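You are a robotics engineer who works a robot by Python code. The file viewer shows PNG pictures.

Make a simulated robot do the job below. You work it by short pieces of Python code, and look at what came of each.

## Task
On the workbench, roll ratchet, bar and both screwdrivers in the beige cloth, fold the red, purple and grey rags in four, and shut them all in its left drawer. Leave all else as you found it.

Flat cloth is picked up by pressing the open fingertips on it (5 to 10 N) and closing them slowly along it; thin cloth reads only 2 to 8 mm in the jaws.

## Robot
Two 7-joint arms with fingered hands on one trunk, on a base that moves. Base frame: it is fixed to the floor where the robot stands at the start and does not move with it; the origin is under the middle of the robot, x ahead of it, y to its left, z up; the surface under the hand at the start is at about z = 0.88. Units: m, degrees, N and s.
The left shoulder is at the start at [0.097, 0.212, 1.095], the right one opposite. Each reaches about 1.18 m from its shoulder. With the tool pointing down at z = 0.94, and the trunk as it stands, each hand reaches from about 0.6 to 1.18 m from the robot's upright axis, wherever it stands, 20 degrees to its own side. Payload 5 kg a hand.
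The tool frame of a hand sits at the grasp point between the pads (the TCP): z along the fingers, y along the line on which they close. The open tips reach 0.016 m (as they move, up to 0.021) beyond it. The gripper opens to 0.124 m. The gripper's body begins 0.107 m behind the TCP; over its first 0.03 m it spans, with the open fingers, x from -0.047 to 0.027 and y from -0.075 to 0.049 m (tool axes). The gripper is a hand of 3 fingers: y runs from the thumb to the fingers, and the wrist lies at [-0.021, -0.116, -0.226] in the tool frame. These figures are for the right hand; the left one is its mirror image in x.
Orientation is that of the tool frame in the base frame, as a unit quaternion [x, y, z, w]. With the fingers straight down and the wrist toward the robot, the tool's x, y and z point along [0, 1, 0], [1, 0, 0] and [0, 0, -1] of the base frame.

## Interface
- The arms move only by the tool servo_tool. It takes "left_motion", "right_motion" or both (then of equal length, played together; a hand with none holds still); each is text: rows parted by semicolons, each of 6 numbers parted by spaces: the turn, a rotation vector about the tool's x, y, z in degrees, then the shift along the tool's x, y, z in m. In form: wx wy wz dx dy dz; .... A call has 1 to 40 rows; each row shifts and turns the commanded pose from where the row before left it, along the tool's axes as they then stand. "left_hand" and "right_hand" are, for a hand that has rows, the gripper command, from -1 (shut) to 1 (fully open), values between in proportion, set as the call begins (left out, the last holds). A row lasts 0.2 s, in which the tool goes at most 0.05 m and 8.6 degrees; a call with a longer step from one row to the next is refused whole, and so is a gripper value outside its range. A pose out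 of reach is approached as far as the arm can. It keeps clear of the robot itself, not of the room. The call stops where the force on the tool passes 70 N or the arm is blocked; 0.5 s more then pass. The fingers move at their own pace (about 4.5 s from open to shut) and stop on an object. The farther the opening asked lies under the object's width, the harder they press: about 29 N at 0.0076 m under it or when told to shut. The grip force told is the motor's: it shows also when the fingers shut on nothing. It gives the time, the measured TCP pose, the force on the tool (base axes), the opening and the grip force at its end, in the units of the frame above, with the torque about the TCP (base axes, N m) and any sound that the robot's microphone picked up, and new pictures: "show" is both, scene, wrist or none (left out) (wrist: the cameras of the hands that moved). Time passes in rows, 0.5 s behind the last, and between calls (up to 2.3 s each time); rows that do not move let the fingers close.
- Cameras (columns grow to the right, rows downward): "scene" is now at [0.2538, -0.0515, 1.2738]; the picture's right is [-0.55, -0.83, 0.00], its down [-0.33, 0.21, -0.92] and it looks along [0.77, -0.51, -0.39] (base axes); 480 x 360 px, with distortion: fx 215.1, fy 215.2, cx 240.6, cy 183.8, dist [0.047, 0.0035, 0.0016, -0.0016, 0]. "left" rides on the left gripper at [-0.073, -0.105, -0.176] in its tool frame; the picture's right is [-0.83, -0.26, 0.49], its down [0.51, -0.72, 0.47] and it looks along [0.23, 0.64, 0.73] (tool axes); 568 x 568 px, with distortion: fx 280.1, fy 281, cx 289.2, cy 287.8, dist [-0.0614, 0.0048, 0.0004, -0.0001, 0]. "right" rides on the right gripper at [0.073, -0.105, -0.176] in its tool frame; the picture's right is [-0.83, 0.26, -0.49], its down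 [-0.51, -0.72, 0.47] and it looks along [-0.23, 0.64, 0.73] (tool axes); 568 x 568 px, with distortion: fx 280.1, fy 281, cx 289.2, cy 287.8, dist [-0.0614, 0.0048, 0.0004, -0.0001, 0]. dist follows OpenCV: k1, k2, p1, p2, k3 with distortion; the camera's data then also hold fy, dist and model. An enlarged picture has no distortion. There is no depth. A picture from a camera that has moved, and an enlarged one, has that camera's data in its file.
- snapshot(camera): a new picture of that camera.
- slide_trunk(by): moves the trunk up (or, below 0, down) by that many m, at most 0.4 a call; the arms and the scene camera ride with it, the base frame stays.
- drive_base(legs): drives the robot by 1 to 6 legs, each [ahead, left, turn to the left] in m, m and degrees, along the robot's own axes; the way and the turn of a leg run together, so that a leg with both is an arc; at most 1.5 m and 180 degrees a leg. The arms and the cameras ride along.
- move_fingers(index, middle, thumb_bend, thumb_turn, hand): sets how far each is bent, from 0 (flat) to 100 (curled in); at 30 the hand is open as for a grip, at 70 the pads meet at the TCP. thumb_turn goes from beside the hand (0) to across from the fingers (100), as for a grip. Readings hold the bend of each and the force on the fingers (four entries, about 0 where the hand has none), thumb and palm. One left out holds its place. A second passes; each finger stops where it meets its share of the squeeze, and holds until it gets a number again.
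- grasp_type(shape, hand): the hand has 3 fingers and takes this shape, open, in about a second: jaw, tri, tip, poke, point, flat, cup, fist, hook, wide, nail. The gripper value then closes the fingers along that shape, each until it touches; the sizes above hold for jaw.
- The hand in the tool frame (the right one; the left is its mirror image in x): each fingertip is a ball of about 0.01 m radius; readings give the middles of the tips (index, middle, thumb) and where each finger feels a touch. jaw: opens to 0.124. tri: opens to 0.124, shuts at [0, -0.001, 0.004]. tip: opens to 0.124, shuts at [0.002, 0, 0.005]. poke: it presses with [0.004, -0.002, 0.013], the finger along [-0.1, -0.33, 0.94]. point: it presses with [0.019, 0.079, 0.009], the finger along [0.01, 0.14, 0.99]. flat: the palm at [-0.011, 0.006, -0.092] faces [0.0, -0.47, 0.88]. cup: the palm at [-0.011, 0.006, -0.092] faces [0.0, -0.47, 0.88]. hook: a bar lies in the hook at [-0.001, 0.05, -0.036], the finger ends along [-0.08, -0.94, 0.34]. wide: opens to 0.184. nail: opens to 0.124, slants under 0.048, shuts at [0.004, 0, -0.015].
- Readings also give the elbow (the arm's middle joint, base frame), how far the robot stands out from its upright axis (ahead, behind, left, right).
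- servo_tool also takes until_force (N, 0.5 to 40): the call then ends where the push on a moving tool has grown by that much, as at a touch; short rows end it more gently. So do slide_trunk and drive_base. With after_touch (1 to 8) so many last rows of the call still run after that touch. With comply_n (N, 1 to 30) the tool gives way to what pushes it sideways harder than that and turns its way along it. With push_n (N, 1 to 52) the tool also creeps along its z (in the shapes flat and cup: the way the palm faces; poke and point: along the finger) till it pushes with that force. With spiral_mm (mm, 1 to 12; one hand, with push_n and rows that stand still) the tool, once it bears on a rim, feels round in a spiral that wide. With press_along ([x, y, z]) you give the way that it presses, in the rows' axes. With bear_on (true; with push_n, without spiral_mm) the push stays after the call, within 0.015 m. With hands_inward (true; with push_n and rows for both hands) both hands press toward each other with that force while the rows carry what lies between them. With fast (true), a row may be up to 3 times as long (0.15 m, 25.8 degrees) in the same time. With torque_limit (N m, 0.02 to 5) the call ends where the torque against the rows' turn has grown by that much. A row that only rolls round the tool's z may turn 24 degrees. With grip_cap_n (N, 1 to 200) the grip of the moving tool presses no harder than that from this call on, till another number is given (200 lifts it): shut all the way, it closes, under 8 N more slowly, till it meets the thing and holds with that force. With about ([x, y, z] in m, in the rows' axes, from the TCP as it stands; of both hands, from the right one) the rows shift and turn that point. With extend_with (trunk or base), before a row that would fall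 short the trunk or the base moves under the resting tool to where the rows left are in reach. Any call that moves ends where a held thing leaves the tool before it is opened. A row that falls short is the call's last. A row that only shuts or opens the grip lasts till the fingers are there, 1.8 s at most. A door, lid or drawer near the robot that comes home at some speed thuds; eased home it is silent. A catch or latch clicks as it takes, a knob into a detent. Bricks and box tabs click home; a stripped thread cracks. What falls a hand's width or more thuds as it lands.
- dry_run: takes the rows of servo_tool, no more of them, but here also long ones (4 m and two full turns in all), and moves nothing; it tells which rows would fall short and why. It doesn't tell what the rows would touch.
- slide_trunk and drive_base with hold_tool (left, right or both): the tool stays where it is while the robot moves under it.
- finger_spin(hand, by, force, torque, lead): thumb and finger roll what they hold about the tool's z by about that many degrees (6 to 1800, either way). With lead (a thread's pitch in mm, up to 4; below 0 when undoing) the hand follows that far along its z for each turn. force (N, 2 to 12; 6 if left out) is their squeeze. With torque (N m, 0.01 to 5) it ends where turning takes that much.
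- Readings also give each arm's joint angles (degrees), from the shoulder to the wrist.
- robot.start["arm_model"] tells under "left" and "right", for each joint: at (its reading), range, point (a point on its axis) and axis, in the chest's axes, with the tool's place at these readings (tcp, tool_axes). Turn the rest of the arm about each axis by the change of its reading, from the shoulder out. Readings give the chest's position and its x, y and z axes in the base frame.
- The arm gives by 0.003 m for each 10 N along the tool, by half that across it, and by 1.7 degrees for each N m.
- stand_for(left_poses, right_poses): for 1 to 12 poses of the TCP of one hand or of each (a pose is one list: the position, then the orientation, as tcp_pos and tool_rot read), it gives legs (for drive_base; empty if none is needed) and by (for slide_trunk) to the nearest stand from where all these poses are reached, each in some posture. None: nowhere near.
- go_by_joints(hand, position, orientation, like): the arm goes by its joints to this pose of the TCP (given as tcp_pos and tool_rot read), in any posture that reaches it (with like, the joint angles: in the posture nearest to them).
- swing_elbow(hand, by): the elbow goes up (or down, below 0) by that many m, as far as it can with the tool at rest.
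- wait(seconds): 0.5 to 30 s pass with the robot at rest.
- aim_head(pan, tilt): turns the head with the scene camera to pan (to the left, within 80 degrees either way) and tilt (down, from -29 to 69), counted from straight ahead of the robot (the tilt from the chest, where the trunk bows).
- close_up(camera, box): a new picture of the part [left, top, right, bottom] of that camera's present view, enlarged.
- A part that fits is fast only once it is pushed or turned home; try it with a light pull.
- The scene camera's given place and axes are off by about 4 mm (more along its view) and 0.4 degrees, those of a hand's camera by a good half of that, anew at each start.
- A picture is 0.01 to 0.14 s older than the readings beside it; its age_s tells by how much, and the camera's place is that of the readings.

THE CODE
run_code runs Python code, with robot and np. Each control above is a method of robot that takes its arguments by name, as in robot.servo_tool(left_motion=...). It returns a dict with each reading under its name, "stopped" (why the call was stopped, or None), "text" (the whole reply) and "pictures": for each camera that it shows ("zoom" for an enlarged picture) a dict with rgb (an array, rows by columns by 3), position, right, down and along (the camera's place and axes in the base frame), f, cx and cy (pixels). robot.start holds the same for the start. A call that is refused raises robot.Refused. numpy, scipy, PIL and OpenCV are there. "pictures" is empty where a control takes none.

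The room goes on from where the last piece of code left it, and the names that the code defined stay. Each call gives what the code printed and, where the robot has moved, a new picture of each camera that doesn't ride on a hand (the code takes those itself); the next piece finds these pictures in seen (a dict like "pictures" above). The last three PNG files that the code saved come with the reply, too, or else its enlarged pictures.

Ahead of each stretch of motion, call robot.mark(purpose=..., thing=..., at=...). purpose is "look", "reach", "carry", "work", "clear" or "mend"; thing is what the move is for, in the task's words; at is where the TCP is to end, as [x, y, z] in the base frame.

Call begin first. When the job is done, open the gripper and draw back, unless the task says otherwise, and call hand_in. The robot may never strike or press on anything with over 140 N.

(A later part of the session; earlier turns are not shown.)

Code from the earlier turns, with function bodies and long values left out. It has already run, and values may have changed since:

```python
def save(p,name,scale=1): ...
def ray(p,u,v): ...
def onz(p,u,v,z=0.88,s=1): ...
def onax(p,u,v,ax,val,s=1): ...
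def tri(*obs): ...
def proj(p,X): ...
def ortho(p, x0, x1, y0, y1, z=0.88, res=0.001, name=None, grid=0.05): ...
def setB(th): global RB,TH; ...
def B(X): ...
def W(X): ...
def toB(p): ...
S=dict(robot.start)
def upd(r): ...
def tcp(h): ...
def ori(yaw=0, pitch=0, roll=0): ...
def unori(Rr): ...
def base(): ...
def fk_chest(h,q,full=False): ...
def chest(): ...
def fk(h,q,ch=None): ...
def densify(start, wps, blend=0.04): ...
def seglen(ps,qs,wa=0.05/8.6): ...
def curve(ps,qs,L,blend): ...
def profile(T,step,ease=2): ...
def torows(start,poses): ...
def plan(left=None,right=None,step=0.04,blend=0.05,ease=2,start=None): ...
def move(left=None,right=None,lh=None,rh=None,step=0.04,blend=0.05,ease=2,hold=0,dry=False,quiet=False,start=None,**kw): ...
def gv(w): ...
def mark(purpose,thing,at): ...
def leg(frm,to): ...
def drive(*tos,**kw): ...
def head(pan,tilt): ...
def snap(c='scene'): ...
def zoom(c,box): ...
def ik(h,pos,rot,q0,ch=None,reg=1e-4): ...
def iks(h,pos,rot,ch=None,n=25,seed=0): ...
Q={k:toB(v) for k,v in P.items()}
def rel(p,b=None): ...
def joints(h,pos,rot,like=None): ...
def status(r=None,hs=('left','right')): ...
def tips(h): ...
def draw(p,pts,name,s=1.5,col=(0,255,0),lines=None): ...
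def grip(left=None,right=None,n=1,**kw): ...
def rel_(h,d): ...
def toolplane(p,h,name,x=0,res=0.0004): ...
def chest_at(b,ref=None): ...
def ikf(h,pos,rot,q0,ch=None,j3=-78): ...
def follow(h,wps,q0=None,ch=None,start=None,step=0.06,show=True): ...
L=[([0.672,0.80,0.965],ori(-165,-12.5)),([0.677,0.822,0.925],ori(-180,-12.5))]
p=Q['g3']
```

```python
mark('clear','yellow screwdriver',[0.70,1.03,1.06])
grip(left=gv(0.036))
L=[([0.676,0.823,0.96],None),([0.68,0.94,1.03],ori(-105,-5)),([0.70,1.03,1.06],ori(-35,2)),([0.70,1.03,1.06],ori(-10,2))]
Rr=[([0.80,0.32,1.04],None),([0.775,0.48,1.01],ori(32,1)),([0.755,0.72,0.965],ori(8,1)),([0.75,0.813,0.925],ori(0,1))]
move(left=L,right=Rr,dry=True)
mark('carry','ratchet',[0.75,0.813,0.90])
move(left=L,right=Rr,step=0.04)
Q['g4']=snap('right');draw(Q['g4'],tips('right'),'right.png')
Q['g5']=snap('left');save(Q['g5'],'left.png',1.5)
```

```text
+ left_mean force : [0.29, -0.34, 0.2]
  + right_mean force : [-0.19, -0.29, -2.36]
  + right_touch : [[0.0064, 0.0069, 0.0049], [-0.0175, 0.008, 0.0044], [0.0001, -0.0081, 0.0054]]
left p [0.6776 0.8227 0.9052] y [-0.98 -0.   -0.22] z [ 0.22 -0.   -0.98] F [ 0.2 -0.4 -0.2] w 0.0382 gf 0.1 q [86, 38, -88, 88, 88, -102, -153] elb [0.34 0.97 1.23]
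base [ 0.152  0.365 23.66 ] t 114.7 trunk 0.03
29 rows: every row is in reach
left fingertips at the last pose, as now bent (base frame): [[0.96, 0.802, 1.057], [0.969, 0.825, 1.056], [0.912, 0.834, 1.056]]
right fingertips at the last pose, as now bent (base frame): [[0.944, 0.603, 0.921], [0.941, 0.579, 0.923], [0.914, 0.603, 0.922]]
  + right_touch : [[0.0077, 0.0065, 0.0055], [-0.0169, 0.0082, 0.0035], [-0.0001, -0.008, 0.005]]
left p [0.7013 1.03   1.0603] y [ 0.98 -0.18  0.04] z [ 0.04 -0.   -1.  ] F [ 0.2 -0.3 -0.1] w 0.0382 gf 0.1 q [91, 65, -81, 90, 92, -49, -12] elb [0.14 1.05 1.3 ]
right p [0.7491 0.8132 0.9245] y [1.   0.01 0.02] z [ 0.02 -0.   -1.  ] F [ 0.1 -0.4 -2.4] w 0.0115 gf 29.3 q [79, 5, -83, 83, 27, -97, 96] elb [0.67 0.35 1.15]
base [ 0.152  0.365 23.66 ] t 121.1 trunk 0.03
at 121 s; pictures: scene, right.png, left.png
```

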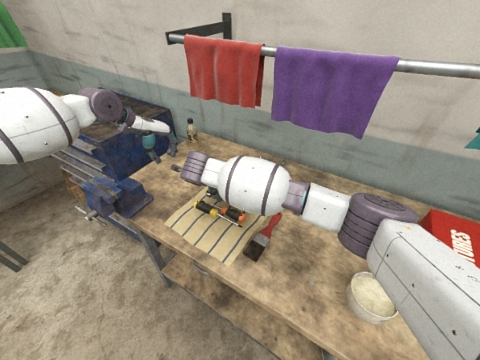

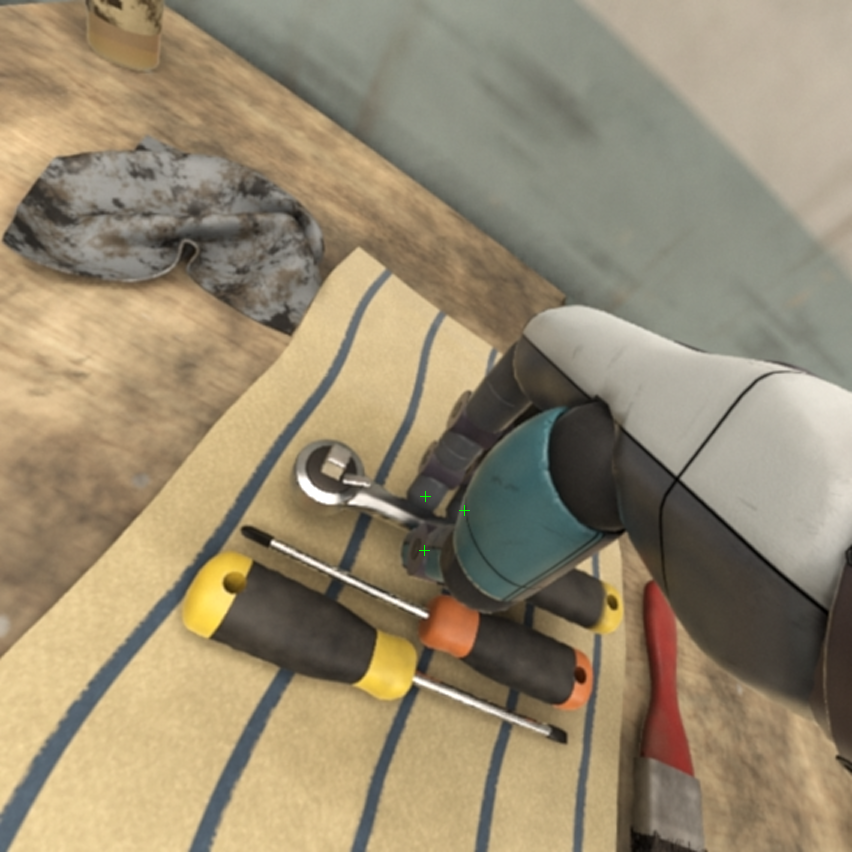

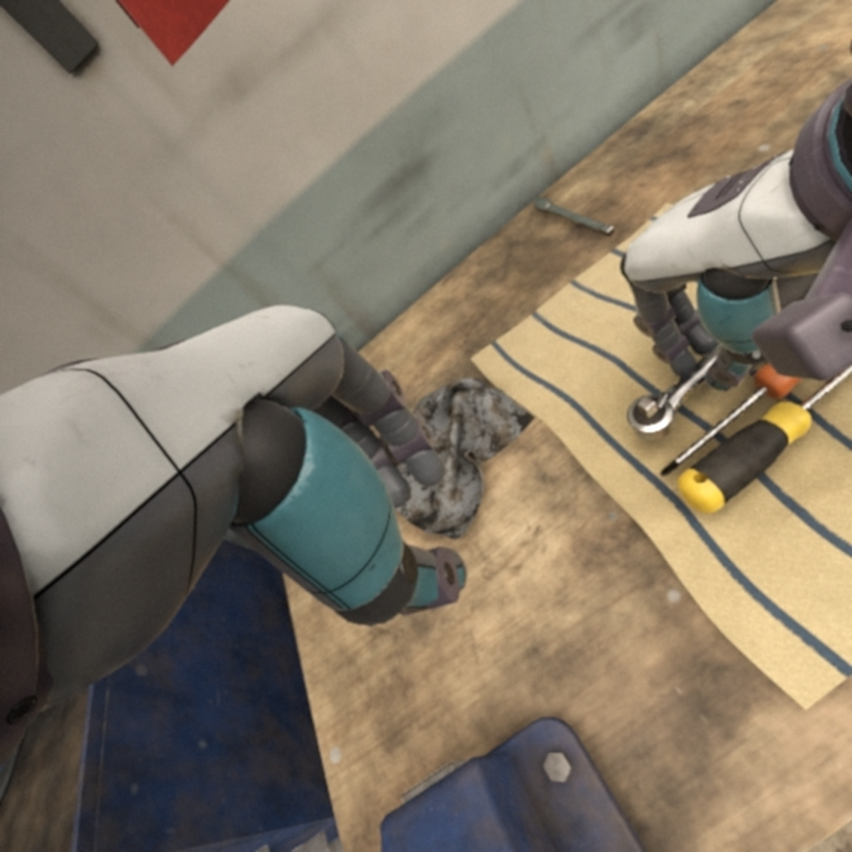

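```python
p=Q['g4']
print('orange',onz(p,244,531,0.889,1.5),onz(p,428,616,0.897,1.5),onz(p,575,681,0.9,1.5))
print('yellow',onz(p,216,592,0.901,1.5),onz(p,413,678,0.898,1.5),onz(p,566,738,0.889,1.5))
print('ratchet',tri((p,330,466,1.5),(Q['g5'],650,410,1.5)),onz(p,608,608,0.923,1.5))
```

```text
orange [0.7136 0.8913 0.889 ] [0.7137 0.7906 0.897 ] [0.715  0.6907 0.9   ]
yellow [0.6819 0.8876 0.901 ] [0.6837 0.7902 0.898 ] [0.6875 0.6843 0.889 ]
ratchet (array([0.7475, 0.8726, 0.9264]), [0.0019, 0.0019]) [0.7545 0.6897 0.923 ]
at 121 s; pictures: none, as the robot has not moved
```

```python
move(right=[([0.749,0.811,0.896],None)],step=0.007,until_force=2.0)
mark('clear','ratchet',[0.75,0.81,0.94])
grip(right=gv(0.023))
Rr=[([0.751,0.811,0.945],None),([0.90,0.74,0.95],ori(45,1)),([1.075,0.712,0.925],ori(88,1))]
follow('right',Rr);move(right=Rr,dry=True)
Q['g6']=snap('right');draw(Q['g6'],tips('right'),'right.png')
print(onz(Q['g1'],609,195,0.887,2),onz(Q['g1'],657,126,0.891,2))
```

```text
STOPPED: stopped in row 7 (right hand): the force on the tool changed by as much as was asked; the commanded pose now lies on the row's line, as far along as the tool got
  + right_touch : [[0.0071, 0.0072, 0.005], [-0.0173, 0.0083, 0.0045], [0.0, -0.0081, 0.0044]]
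  + stopped in row 7 (right hand) : the force on the tool changed by as much as was asked; the commanded pose now lies on the row's line, as far along as the tool got
right p [0.7491 0.8117 0.9003] y [1.   0.01 0.02] z [ 0.02 -0.   -1.  ] F [ 0.2 -0.7 -0.9] w 0.0115 gf 28.5 q [77, 5, -83, 82, 25, -95, 96] elb [0.66 0.35 1.14]
base [ 0.152  0.365 23.66 ] t 123.2 trunk 0.03
  + left_mean force : [0.16, -0.31, -0.18]
  + right_mean force : [0.48, -0.36, 0.2]
right p [0.749  0.8118 0.9002] y [1.   0.01 0.02] z [ 0.02  0.   -1.  ] F [ 0.2 -0.1  0.4] w 0.0238 gf 0.1 q [77, 5, -83, 82, 25, -95, 96] elb [0.66 0.35 1.14]
base [ 0.152  0.365 23.66 ] t 124.4 trunk 0.03
right [0.751 0.811 0.945] err 0.0 q [  77.    5.  -78.   85.   24. -100.   93.] elb [0.67 0.35 1.14] wr [0.63 0.79 1.17]
right [0.9  0.74 0.95] err 0.0 q [ 82.  23. -78.  81.  46. -59.  41.] elb [0.72 0.21 1.19] wr [0.83 0.64 1.17]
right [1.075 0.712 0.925] err 0.0126 q [ 90.   1. -77.   9. 112. -58. -70.] elb [0.69 0.39 1.25] wr [1.07 0.58 1.15]
16 rows: right hand would fall short: row 15, 16 (row 15: the arm is stretched; short by 0.006 m and 1.0 degrees; the last pose is in reach with the trunk moved by -0.05 m; with extend_with the robot looks for a place from which the rows are in reach)
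right fingertips at the last pose, as now bent (base frame): [[1.217, 0.439, 0.918], [1.239, 0.431, 0.919], [1.212, 0.397, 0.919]]
[0.9951 0.7053 0.887 ] [1.14   0.7099 0.891 ]
at 124 s; pictures: scene, right.png
```

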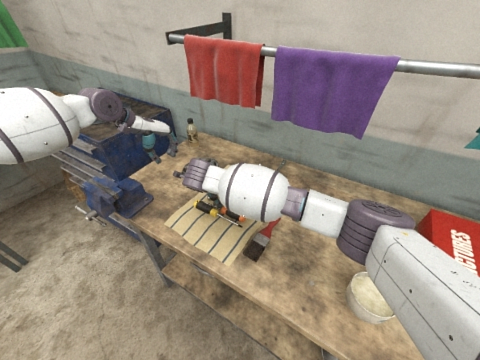

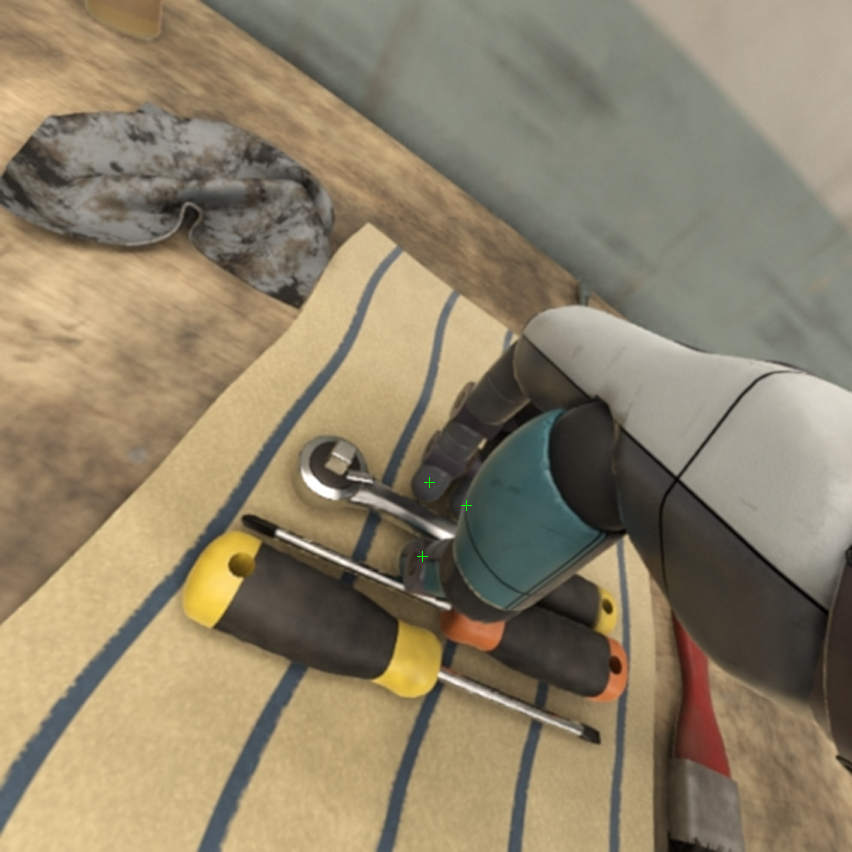

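```python
mark('reach','bar',[1.075,0.709,0.90])
move(right=[([0.751,0.811,0.945],None),([0.85,0.77,0.95],ori(30,1))],step=0.035)
r=upd(robot.slide_trunk(by=-0.12,hold_tool='both'));status(r)
print(S['chest position'],S['chest axes'])
Rr=[([1.075,0.709,0.925],ori(88,1,-4))]
follow('right',Rr);move(right=Rr,dry=True);print(unori(ori(88,1,-4)))
```

```text
right p [0.8496 0.7692 0.9492] y [0.87 0.49 0.01] z [ 0.01  0.01 -1.  ] F [ 0.2 -0.4  0.2] w 0.0216 gf 0.1 q [82, 18, -81, 85, 36, -72, 64] elb [0.71 0.25 1.19]
base [ 0.152  0.365 23.66 ] t 126.6 trunk 0.03
left p [0.7012 1.0295 1.0609] y [ 0.98 -0.18  0.04] z [ 0.04 -0.01 -1.  ] F [ 0.4 -0.3 -0.5] w 0.0382 gf 0.1 q [110, 69, -71, 98, 93, -62, -7] elb [0.15 1.07 1.2 ]
right p [0.85   0.7693 0.9501] y [0.87 0.49 0.01] z [ 0.01  0.01 -1.  ] F [0.  0.  0.2] w 0.0216 gf 0.1 q [101, 20, -72, 97, 40, -86, 64] elb [0.77 0.26 1.09]
base [ 0.152  0.365 23.66 ] t 129.2 trunk 0.15
[0.2996, 0.3239, 1.2272] [[0.865, 0.1392, -0.4821], [-0.1589, 0.9873, 0.0], [0.476, 0.0766, 0.8761]]
right [1.075 0.709 0.925] err 0.0 q [109.  21. -78.  51.  99. -59. -42.] elb [0.78 0.26 1.15] wr [1.08 0.59 1.15]
11 rows: every row is in reach
right fingertips at the last pose, as now bent (base frame): [[1.216, 0.439, 0.918], [1.239, 0.432, 0.92], [1.212, 0.394, 0.919]]
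{'x': array([-0.997,  0.036, -0.07 ]), 'y': array([0.035, 0.999, 0.017]), 'z': array([ 0.07 ,  0.015, -0.997])}
at 129 s; pictures: scene
```

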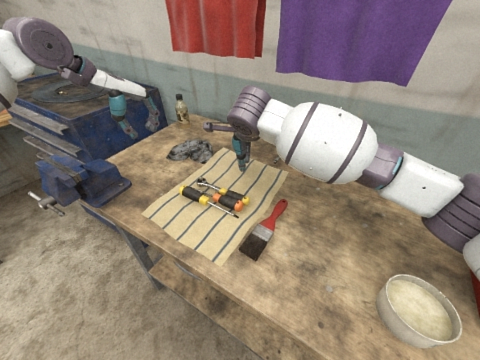

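```python
move(right=[([1.0,0.73,0.945],ori(70,1,-1)),([1.072,0.709,0.927],ori(90,1,-2))],rh=gv(0.038),step=0.035)
Q['h0']=snap('right');draw(Q['h0'],np.r_[tips('right'),[[0.9951,0.7053,0.887],[1.14,0.7099,0.891]]],'right.png')
Q['h1']=zoom('scene',[150,140,300,260]);save(Q['h1'],'z1.png',2)
```

```text
right p [1.0717 0.7097 0.9254] y [-0.    1.    0.02] z [ 0.03  0.02 -1.  ] F [ 0.  -0.1  0.1] w 0.0356 gf 0.0 q [104, 18, -63, 48, 89, -67, -46] elb [0.77 0.28 1.12]
base [ 0.152  0.365 23.66 ] t 132.3 trunk 0.15
at 132 s; pictures: scene, right.png, z1.png
```

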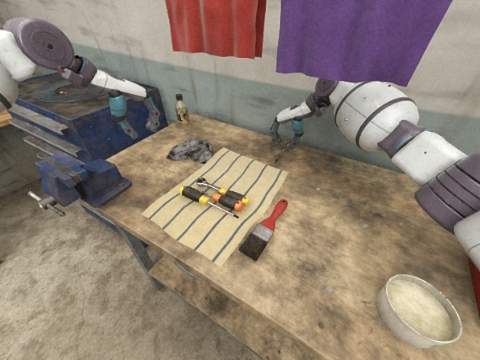

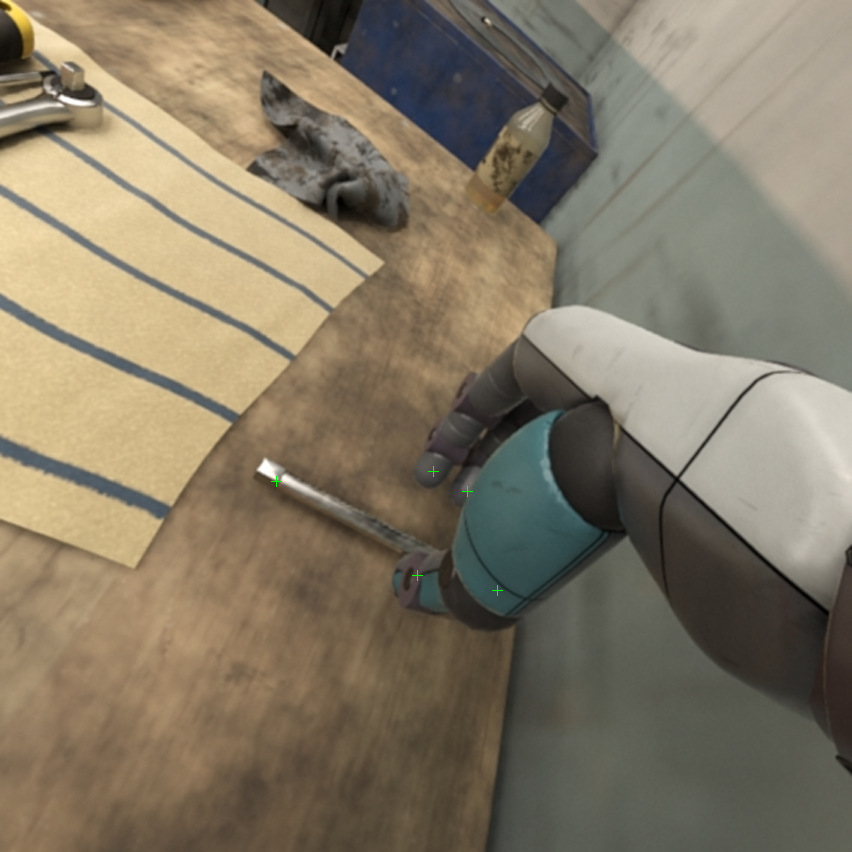

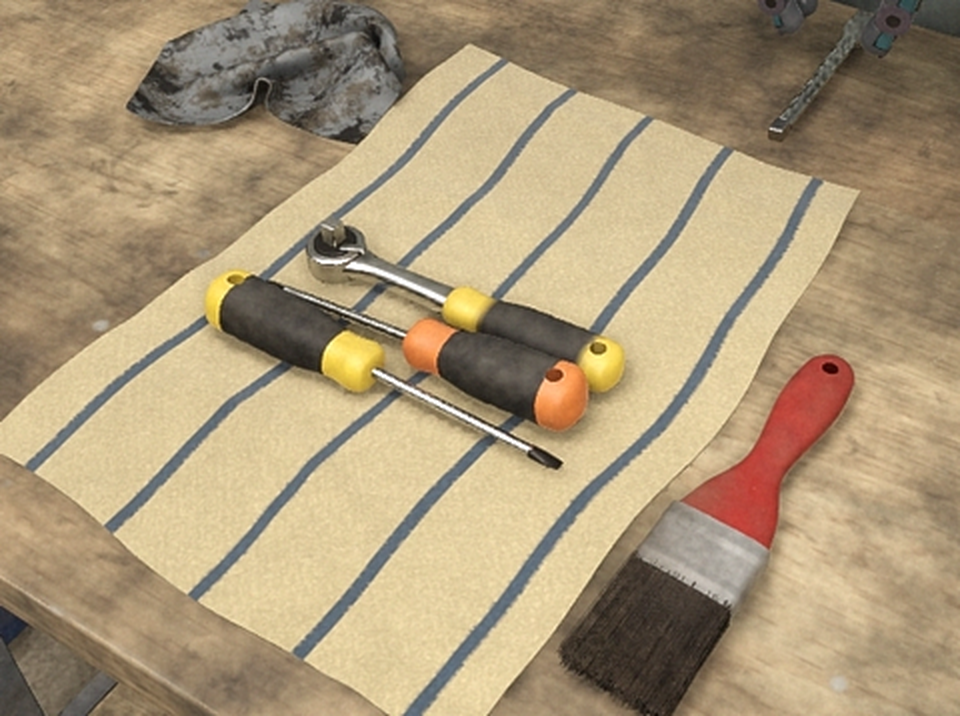

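```python
a=onz(Q['h0'],264,468,0.888,1.5);b=onz(Q['h0'],410,548,0.89,1.5);print(a,b)
vb=b[1]
move(right=[([1.070,vb-0.0005,0.912],None),([1.070,vb-0.0005,0.892],None)],step=0.008,until_force=2.0)
print(tips('right'))
grip(right=-1,n=6,push_n=2)
print(tips('right'),S['right_finger forces'])
Q['h2']=snap('right');draw(Q['h2'],None,'right.png')
```

```text
[0.9864 0.7077 0.888 ] [1.0773 0.7072 0.89  ]
STOPPED: stopped in row 7 (right hand): the force on the tool changed by as much as was asked; the commanded pose now lies on the row's line, as far along as the tool got
  + right_touch : [None, None, [0.005, -0.0333, 0.0166]]
  + stopped in row 7 (right hand) : the force on the tool changed by as much as was asked; the commanded pose now lies on the row's line, as far along as the tool got
right p [1.0702 0.7064 0.8989] y [-0.    1.    0.02] z [ 0.03  0.02 -1.  ] F [ 0.5 -0.1  0.8] w 0.0374 gf 0.0 q [102, 18, -62, 48, 88, -66, -46] elb [0.77 0.28 1.1 ]
base [ 0.152  0.365 23.66 ] t 134.4 trunk 0.151
[[1.0618 0.7355 0.8944]
 [1.0855 0.7357 0.8948]
 [1.0697 0.6754 0.8946]]
  + left_mean force : [0.45, -0.29, -0.22]
  + right_mean force : [-0.67, 0.37, 6.39]
right p [1.0701 0.7062 0.9058] y [-0.    1.    0.02] z [ 0.03  0.02 -1.  ] F [0.2 0.4 4.1] w 0.0 gf 5.0 q [102, 18, -62, 48, 88, -66, -46] elb [0.77 0.28 1.1 ]
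base [ 0.152  0.365 23.66 ] t 137.2 trunk 0.151
[[1.0613 0.7111 0.9006]
 [1.0849 0.713  0.9021]
 [1.0722 0.6983 0.9029]] [0.0, 0.0, 0.1, 0.0, 0.0, 0.1]
at 137 s; pictures: scene, right.png
```

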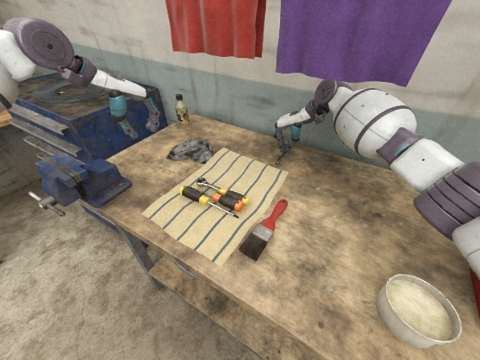

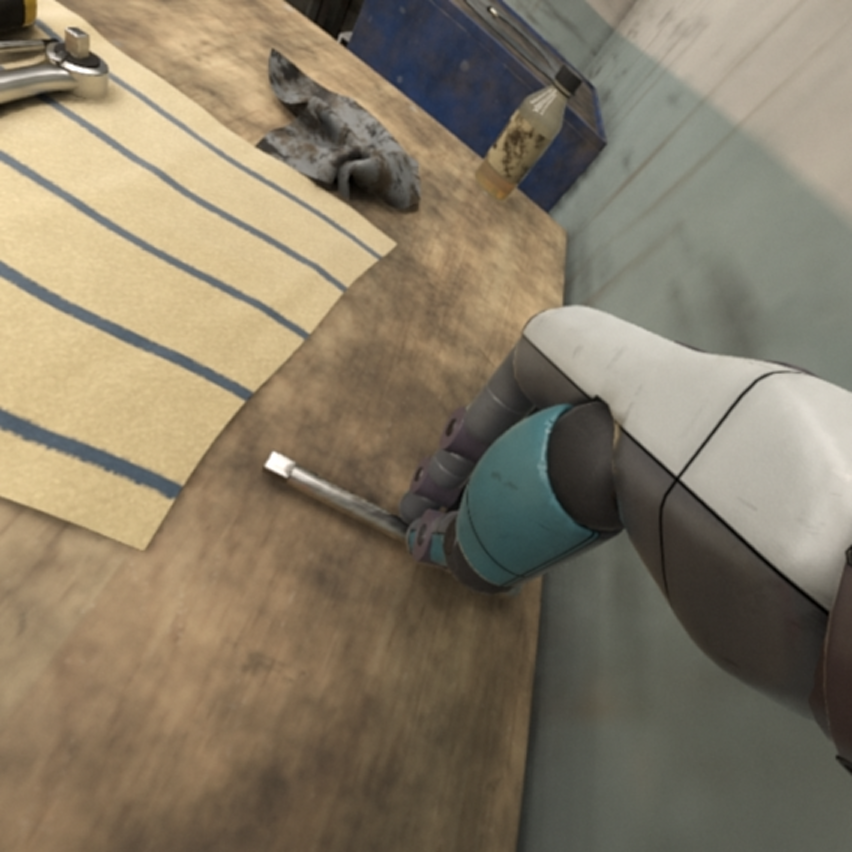

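```python
mark('mend','bar',[1.070,0.707,0.89])
move(right=[([1.071,0.7065,0.918],ori(90,0,0))],step=0.012,ease=0)
r=upd(robot.grasp_type(shape='nail',hand='right'));status(r,['right']);print(S['right_fingertips'])
grip(right=gv(0.024));print(S['right_fingertips'],tips('right'))
Q['h3']=snap('right');draw(Q['h3'],tips('right'),'right.png')
```

```text
right p [1.0711 0.7067 0.9168] y [-0.  1. -0.] z [ 0. -0. -1.] F [ 0.1 -0.2  0.2] w 0.0 gf 7.2 q [104, 16, -62, 45, 89, -69, -46] elb [0.77 0.29 1.11]
base [ 0.152  0.365 23.66 ] t 138.1 trunk 0.151
right p [1.0713 0.7068 0.9169] y [-0.  1. -0.] z [ 0. -0. -1.] F [ 0.2 -0.3  0.2] w 0.1123 gf 0.0 q [104, 16, -62, 45, 89, -69, -46] elb [0.77 0.29 1.11]
base [ 0.152  0.365 23.66 ] t 139.0 trunk 0.151
[[0.0007, 0.0612, 0.0058], [-0.0132, -0.0057, -0.0543], [-0.0008, -0.0704, 0.0031]]
  + left_mean force : [0.48, -0.37, -0.23]
  + right_mean force : [0.1, -0.14, 0.18]
right p [1.0713 0.7068 0.9168] y [-0.  1. -0.] z [ 0. -0. -1.] F [ 0.1 -0.1  0.1] w 0.0245 gf 0.0 q [104, 16, -62, 45, 89, -69, -46] elb [0.77 0.29 1.11]
base [ 0.152  0.365 23.66 ] t 141.6 trunk 0.151
[[0.0051, 0.0224, -0.0147], [-0.0128, -0.0036, -0.0567], [0.002, -0.022, -0.017]] [[1.0661 0.7292 0.9314]
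 [1.084  0.7034 0.9735]
 [1.0694 0.6848 0.9338]]
at 142 s; pictures: scene, right.png
```

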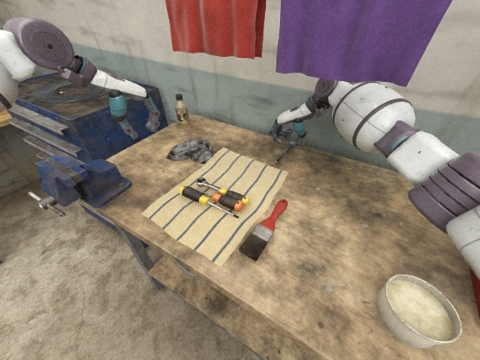

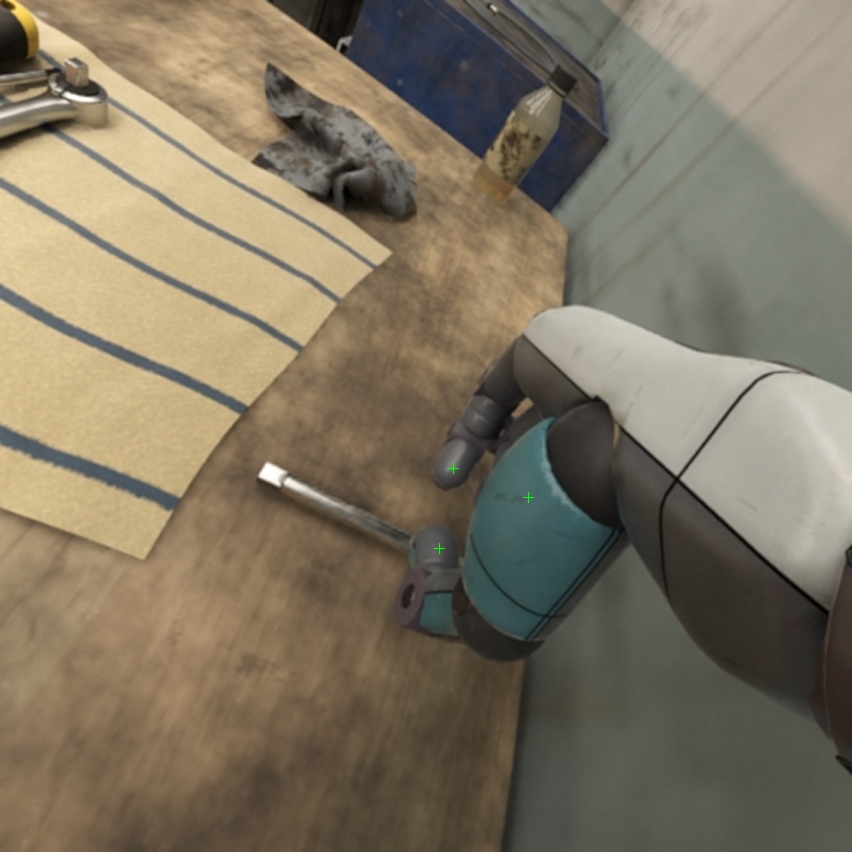

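```python
a=onz(Q['h3'],268,473,0.888,1.5);b=onz(Q['h3'],400,541,0.89,1.5);print(a,b)
move(right=[([1.0745,0.706,0.893],ori(90,2.5,0)),([1.0745,0.706,0.870],None)],step=0.008,until_force=3.0)
print(tips('right'))
grip(right=-1,n=5,push_n=3,grip_cap_n=5)
print(tips('right'),S['right_finger forces'])
Q['h4']=snap('right');draw(Q['h4'],None,'right.png')
```

```text
[0.9883 0.6997 0.888 ] [1.0659 0.7001 0.89  ]
STOPPED: stopped in row 8 (right hand): the force on the tool changed by as much as was asked; the commanded pose now lies on the row's line, as far along as the tool got
  + right_touch : [None, None, [0.0026, -0.023, -0.0057]]
  + stopped in row 8 (right hand) : the force on the tool changed by as much as was asked; the commanded pose now lies on the row's line, as far along as the tool got
right p [1.0739 0.7048 0.8765] y [0.   1.   0.04] z [-0.    0.04 -1.  ] F [0.5 0.3 1.3] w 0.0245 gf 0.2 q [101, 16, -60, 44, 89, -66, -50] elb [0.76 0.29 1.09]
base [ 0.152  0.365 23.66 ] t 144.2 trunk 0.151
[[1.0691 0.7258 0.8912]
 [1.087  0.6989 0.9329]
 [1.0709 0.681  0.8927]]
  + left_mean force : [0.42, -0.3, -0.22]
  + right_mean force : [0.6, 0.02, 2.89]
  + right_touch : [[0.0064, 0.0036, -0.0109], None, [0.0032, -0.008, -0.014]]
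right p [1.0741 0.705  0.8761] y [0.   1.   0.04] z [-0.    0.04 -1.  ] F [0.7 0.3 2.9] w 0.0058 gf 4.9 q [100, 16, -60, 44, 89, -66, -50] elb [0.76 0.29 1.09]
base [ 0.152  0.365 23.66 ] t 146.3 trunk 0.151
[[1.0683 0.7156 0.8913]
 [1.0869 0.6985 0.9435]
 [1.0709 0.689  0.8921]] [5.6, 0.0, 0.1, 0.1, 4.4, 0.1]
at 146 s; pictures: scene, right.png
```

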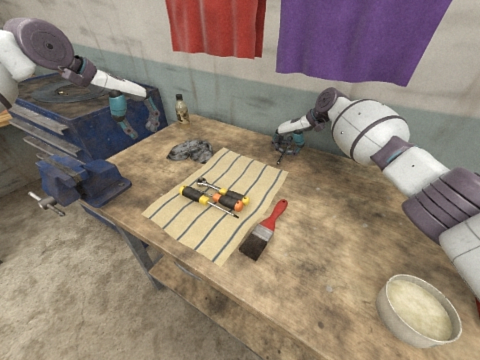

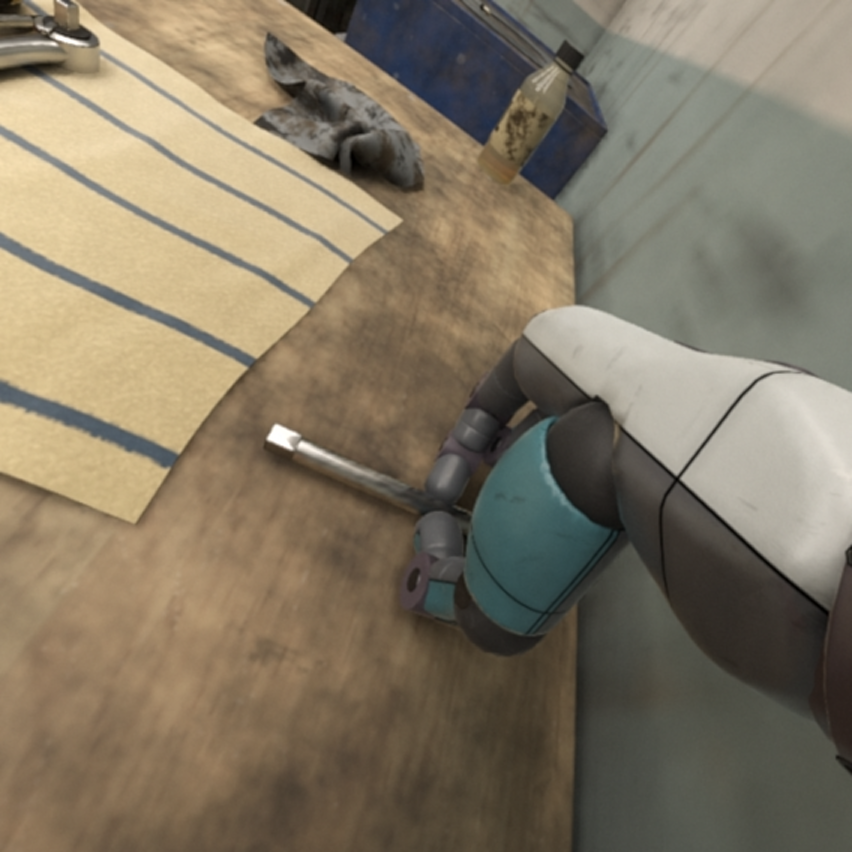

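```python
mark('carry','bar',[0.665,0.745,0.895])
move(right=[(rel_('right',[0,0,0.032]),None)],step=0.008,ease=1,grip_cap_n=7)
print(S['right_finger forces'])
Q['h5']=snap('right');draw(Q['h5'],None,'right.png')
Q['h6']=zoom('scene',[250,110,330,175]);save(Q['h6'],'z1.png',1.6)
```

```text
+ right_touch : [[0.0057, 0.0034, -0.0128], None, [0.0042, -0.0079, -0.0137]]
right p [1.0742 0.7052 0.9067] y [0.   1.   0.04] z [-0.    0.04 -1.  ] F [ 0.1 -0.4 -0.9] w 0.0047 gf 7.2 q [102, 17, -59, 45, 89, -68, -48] elb [0.77 0.28 1.1 ]
base [ 0.152  0.365 23.66 ] t 147.7 trunk 0.151
[5.4, 0.0, 0.0, 0.1, 5.3, 0.1]
at 148 s; pictures: scene, right.png, z1.png
```

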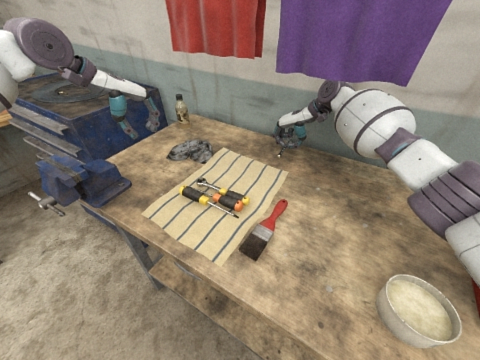

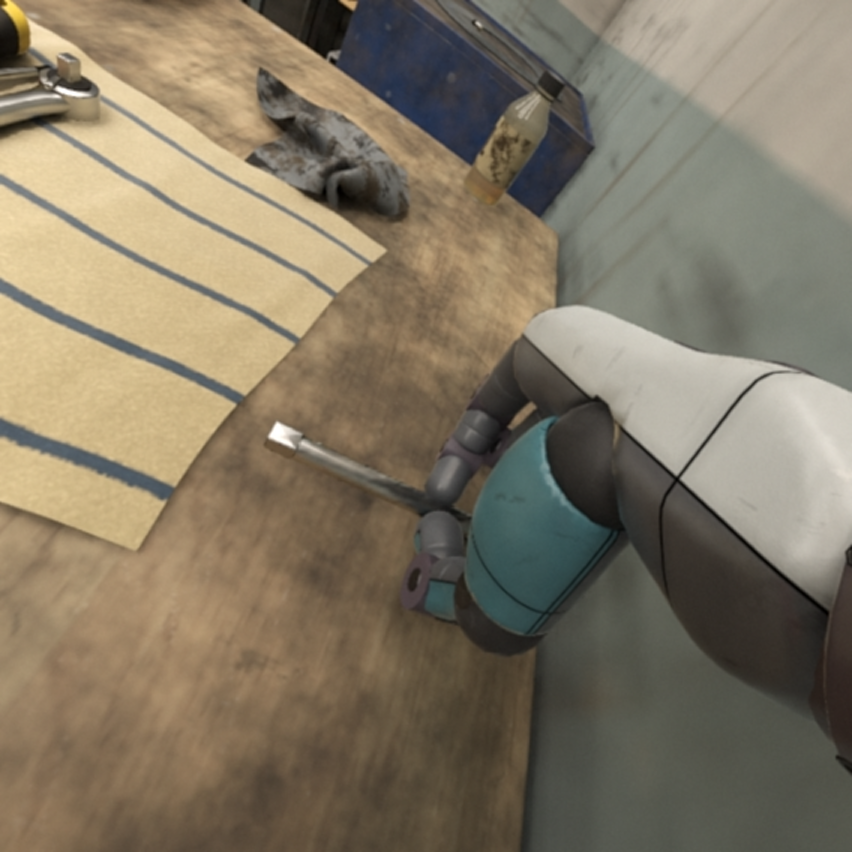

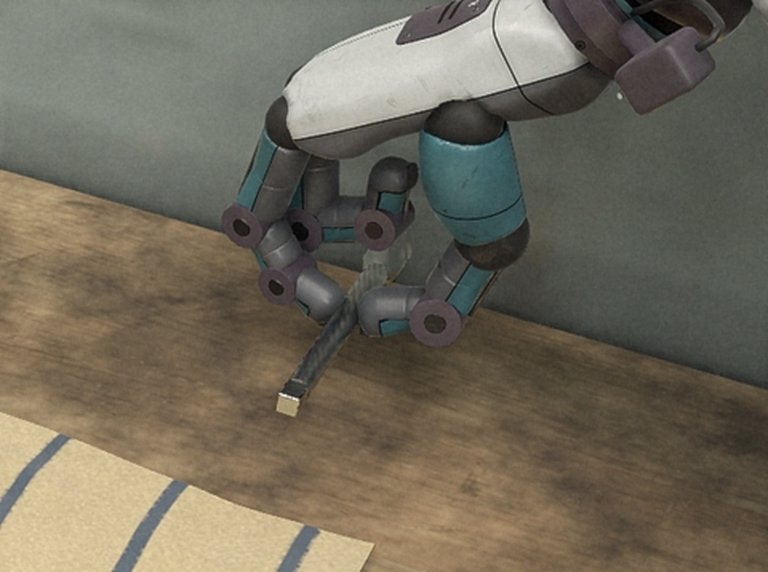

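```python
mark('carry','bar',[0.735,0.76,0.912])
p=Q['h1']
print('orange',onz(p,562,396,0.901,2),onz(p,428,346,0.899,2),'ratchet',onz(p,603,363,0.90,2),onz(p,468,308,0.897,2),onz(p,336,245,0.903,2),'yellow',onz(p,230,298,0.902,2),onz(p,352,360,0.9,2))
Rr=[([1.02,0.715,0.935],ori(78,2.5)),([0.80,0.755,0.95],ori(8,2.5)),([0.735,0.76,0.935],ori(0,2.5))]
follow('right',Rr)
move(right=Rr,step=0.028)
Q['h7']=snap('right');draw(Q['h7'],tips('right'),'right.png')
Q['h8']=snap('left');draw(Q['h8'],None,'left.png')
```

```text
orange [0.7203 0.6971 0.901 ] [0.7148 0.775  0.899 ] ratchet [0.751  0.6918 0.9   ] [0.7503 0.775  0.897 ] [0.7481 0.8625 0.903 ] yellow [0.6859 0.8839 0.902 ] [0.6857 0.8013 0.9   ]
right [1.02  0.715 0.935] err 0.0 q [108.  27. -78.  67.  90. -55. -18.] elb [0.78 0.21 1.14] wr [1.01 0.59 1.16]
right [0.8   0.755 0.95 ] err 0.0 q [ 103.   17.  -78.  102.   37. -103.   90.] elb [0.77 0.29 1.1 ] wr [0.68 0.72 1.17]
right [0.735 0.76  0.935] err 0.0 q [ 100.   12.  -78.  105.   34. -114.  101.] elb [0.75 0.33 1.07] wr [0.61 0.74 1.16]
  + right_touch : [[0.0048, 0.0033, -0.0135], None, [0.0035, -0.008, -0.014]]
right p [0.7343 0.7602 0.9346] y [ 1.   -0.    0.05] z [ 0.05  0.   -1.  ] F [-0.   0.1 -0.9] w 0.0047 gf 6.8 q [98, 11, -76, 105, 31, -115, 99] elb [0.74 0.33 1.06]
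base [ 0.152  0.365 23.66 ] t 152.5 trunk 0.151
at 152 s; pictures: scene, right.png, left.png
```

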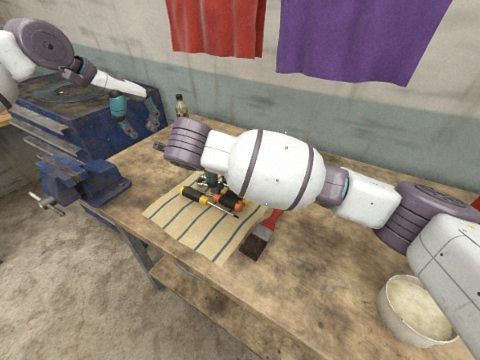

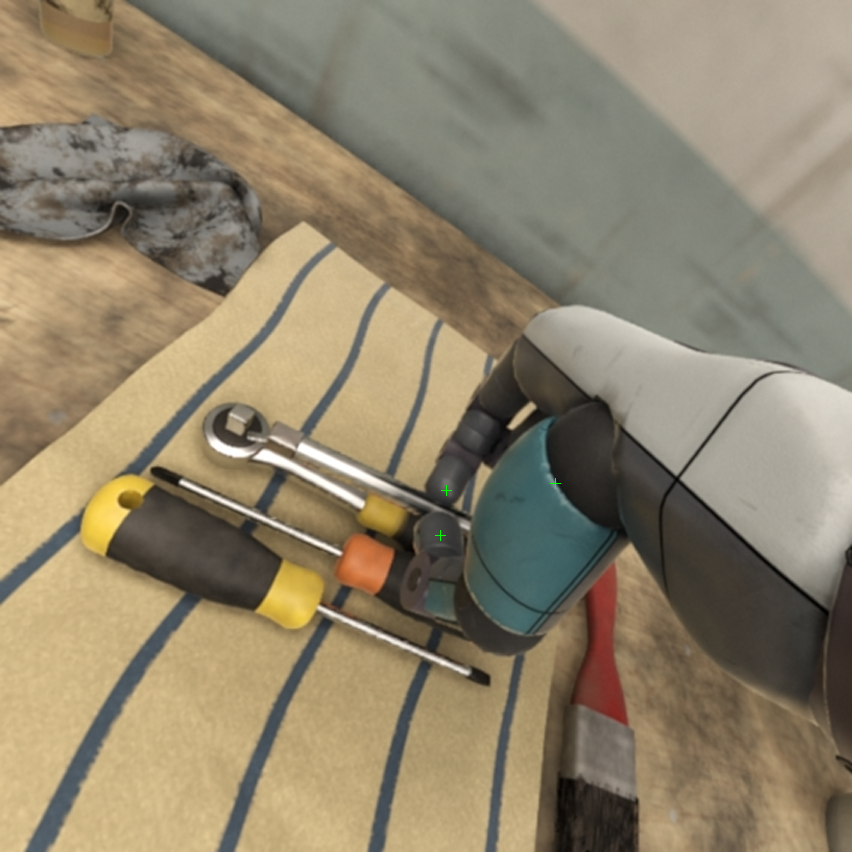

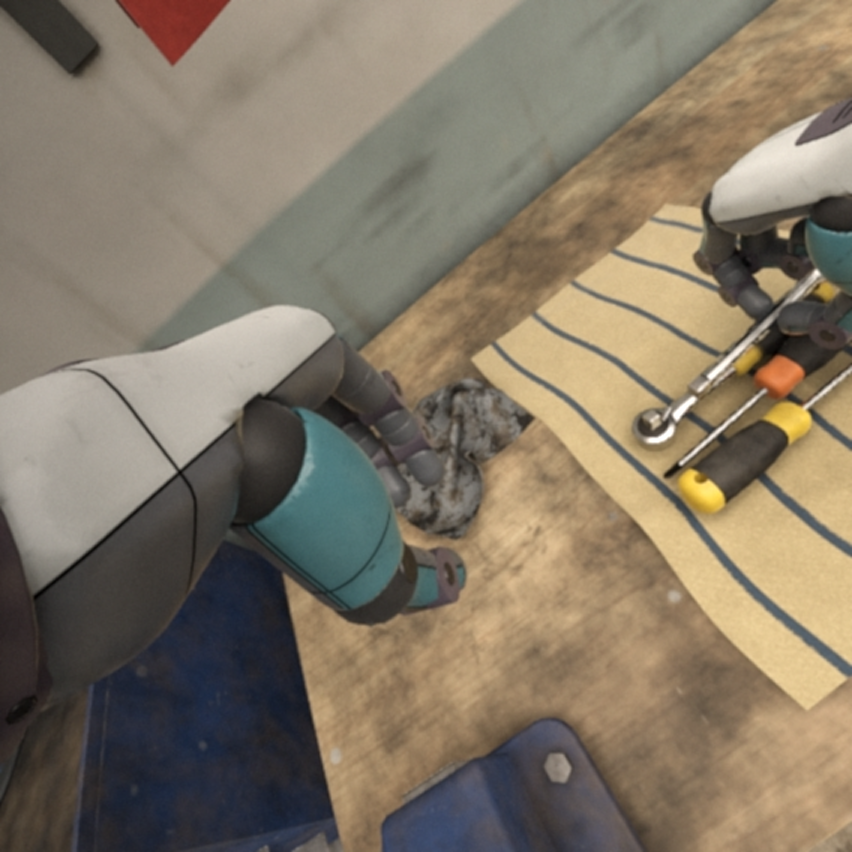

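```python
r=upd(robot.slide_trunk(by=0.125,hold_tool='both'));status(r)
move(right=[([0.7345,0.764,0.898],ori(0,2.5))],step=0.007,until_force=1.2)
print(tips('right'))
Q['h9']=snap('right');draw(Q['h9'],tips('right'),'right.png')
Q['h10']=zoom('left',[400,130,568,370]);draw(Q['h10'],None,'left.png')
```

```text
+ right_touch : [[0.0052, 0.0031, -0.0129], None, [0.004, -0.0079, -0.0133]]
left p [0.7012 1.0299 1.0582] y [ 0.98 -0.18  0.04] z [ 0.04 -0.01 -1.  ] F [ 0.5 -0.1 -0.3] w 0.0382 gf 0.1 q [90, 64, -82, 89, 92, -48, -12] elb [0.14 1.04 1.31]
right p [0.7344 0.7605 0.9333] y [ 1.   -0.    0.05] z [ 0.05  0.   -1.  ] F [ 0.2 -0.3 -0.6] w 0.0047 gf 6.5 q [79, 12, -86, 93, 28, -99, 101] elb [0.69 0.3  1.17]
base [ 0.152  0.365 23.66 ] t 155.1 trunk 0.026
STOPPED: stopped in row 8 (right hand): the force on the tool changed by as much as was asked; the commanded pose now lies on the row's line, as far along as the tool got
  + right_touch : [[0.0048, 0.0032, -0.0132], None, [0.0028, -0.0094, -0.0124]]
  + stopped in row 8 (right hand) : the force on the tool changed by as much as was asked; the commanded pose now lies on the row's line, as far along as the tool got
right p [0.7352 0.7637 0.903 ] y [ 1.   -0.    0.05] z [ 0.05  0.   -1.  ] F [ 0.2 -0.7  0.6] w 0.0047 gf 7.5 q [77, 11, -87, 91, 26, -97, 102] elb [0.68 0.3  1.15]
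base [ 0.152  0.365 23.66 ] t 157.4 trunk 0.025
[[0.745  0.7697 0.9181]
 [0.7294 0.7499 0.9741]
 [0.7185 0.7669 0.9183]]
at 157 s; pictures: scene, right.png, left.png
```

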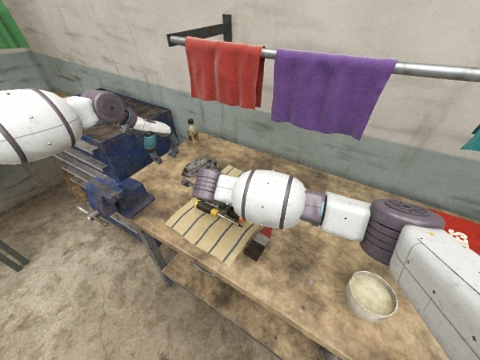

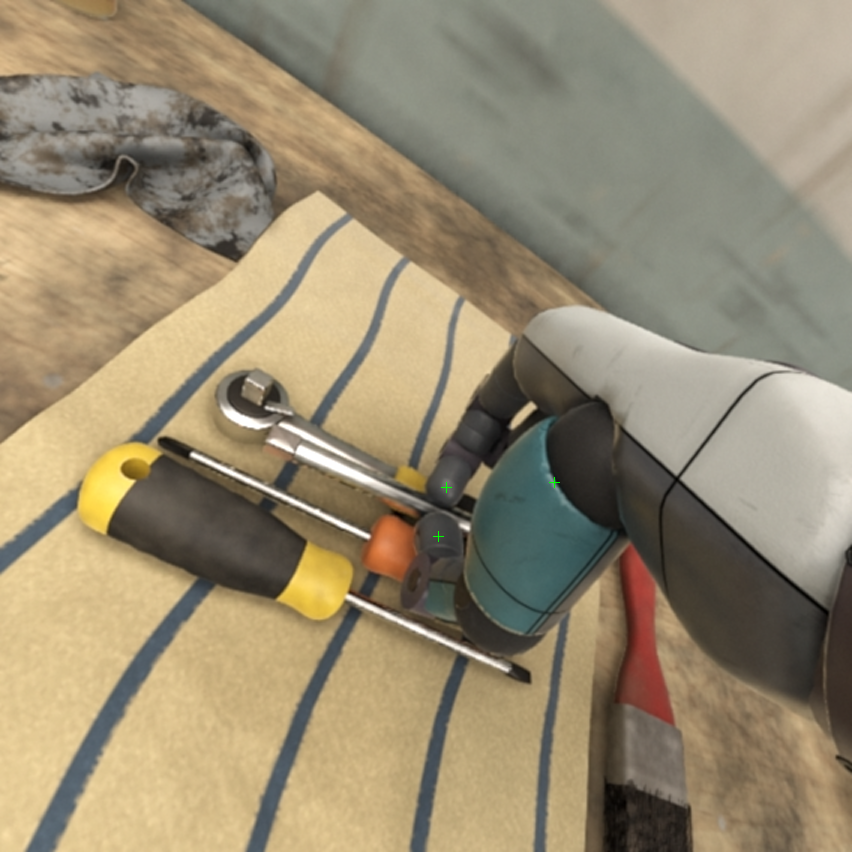

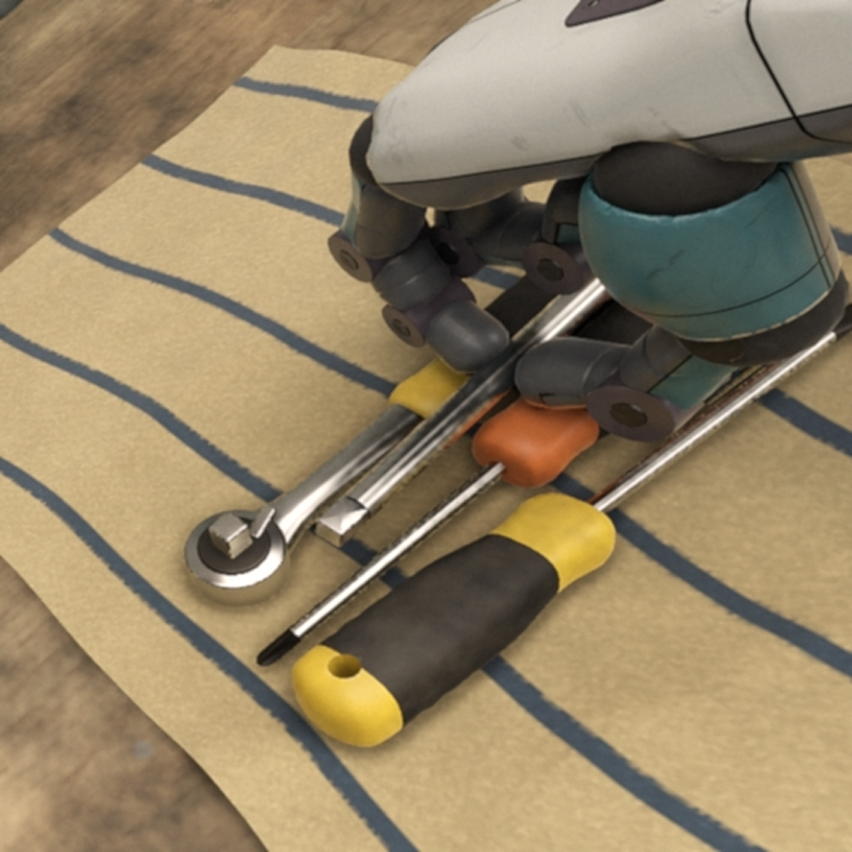

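```python
mark('clear','bar',[0.66,0.67,0.96])
grip(right=gv(0.02),grip_cap_n=200)
move(right=[([0.735,0.762,0.94],None),([0.66,0.68,0.965],ori(12,1))],step=0.03)
r=upd(robot.grasp_type(shape='jaw',hand='right'))
for y in (0,15):
    follow('right',[([0.578,0.665,0.898],ori(y,1)),([0.65,0.665,0.97],ori(y,-10)),([0.74,0.665,0.945],ori(y,-25))])
follow('left',[([0.578,0.915,0.898],ori(0,1)),([0.65,0.915,0.97],ori(0,-10)),([0.74,0.915,0.945],ori(0,-25))])
Q['i0']=zoom('left',[300,120,568,490]);draw(Q['i0'],None,'left.png')
Q['i1']=snap('right');draw(Q['i1'],None,'right.png')
```

```text
+ left_mean force : [0.27, -0.21, -0.32]
  + right_mean force : [0.21, -0.24, 0.59]
  + right_touch : [None, None, [-0.0024, -0.0233, -0.0064]]
right p [0.7349 0.7635 0.9033] y [ 1.   -0.    0.04] z [ 0.04 -0.   -1.  ] F [0.4 0.2 1.1] w 0.0216 gf 0.1 q [77, 11, -87, 91, 26, -97, 101] elb [0.68 0.31 1.15]
base [ 0.152  0.365 23.66 ] t 158.7 trunk 0.025
right p [0.6604 0.6799 0.9651] y [0.98 0.21 0.02] z [ 0.02  0.01 -1.  ] F [-0.5  0.3  0. ] w 0.0212 gf 0.0 q [78, 22, -86, 114, 29, -101, 98] elb [0.7  0.22 1.17]
base [ 0.152  0.365 23.66 ] t 160.8 trunk 0.025
right [0.578 0.665 0.898] err 0.0 q [  67.   16.  -87.  115.   20. -114.  110.] elb [0.65 0.25 1.09] wr [0.46 0.64 1.12]
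right [0.65  0.665 0.97 ] err 0.0 q [  74.   21.  -78.  112.   39. -108.  103.] elb [0.69 0.22 1.15] wr [0.58 0.64 1.21]
right [0.74  0.665 0.945] err 0.0 q [ 79.  24. -78.  95.  57. -94.  91.] elb [0.71 0.2  1.18] wr [0.73 0.64 1.2 ]
right [0.578 0.665 0.898] err 0.0 q [  57.   19.  -78.  119.   10. -107.   87.] elb [0.62 0.21 1.03] wr [0.47 0.61 1.12]
right [0.65  0.665 0.97 ] err 0.0 q [  75.   23.  -78.  114.   39. -101.   89.] elb [0.7  0.2  1.15] wr [0.58 0.62 1.21]
right [0.74  0.665 0.945] err 0.0 q [ 79.  24. -78.  94.  57. -91.  76.] elb [0.71 0.2  1.18] wr [0.74 0.64 1.2 ]
left [0.578 0.915 0.898] err 0.0 q [ 66.  73. -78. 113.  53. -38.  29.] elb [0.05 1.04 1.26] wr [0.46 0.94 1.12]
left [0.65  0.915 0.97 ] err 0.0 q [ 80.  62. -78. 104.  68. -59.  21.] elb [0.15 1.04 1.26] wr [0.58 0.94 1.21]
left [0.74  0.915 0.945] err 0.0 q [ 83.  44. -78.  80.  74. -74.  12.] elb [0.29 0.99 1.24] wr [0.73 0.94 1.2 ]
at 163 s; pictures: scene, left.png, right.png
```

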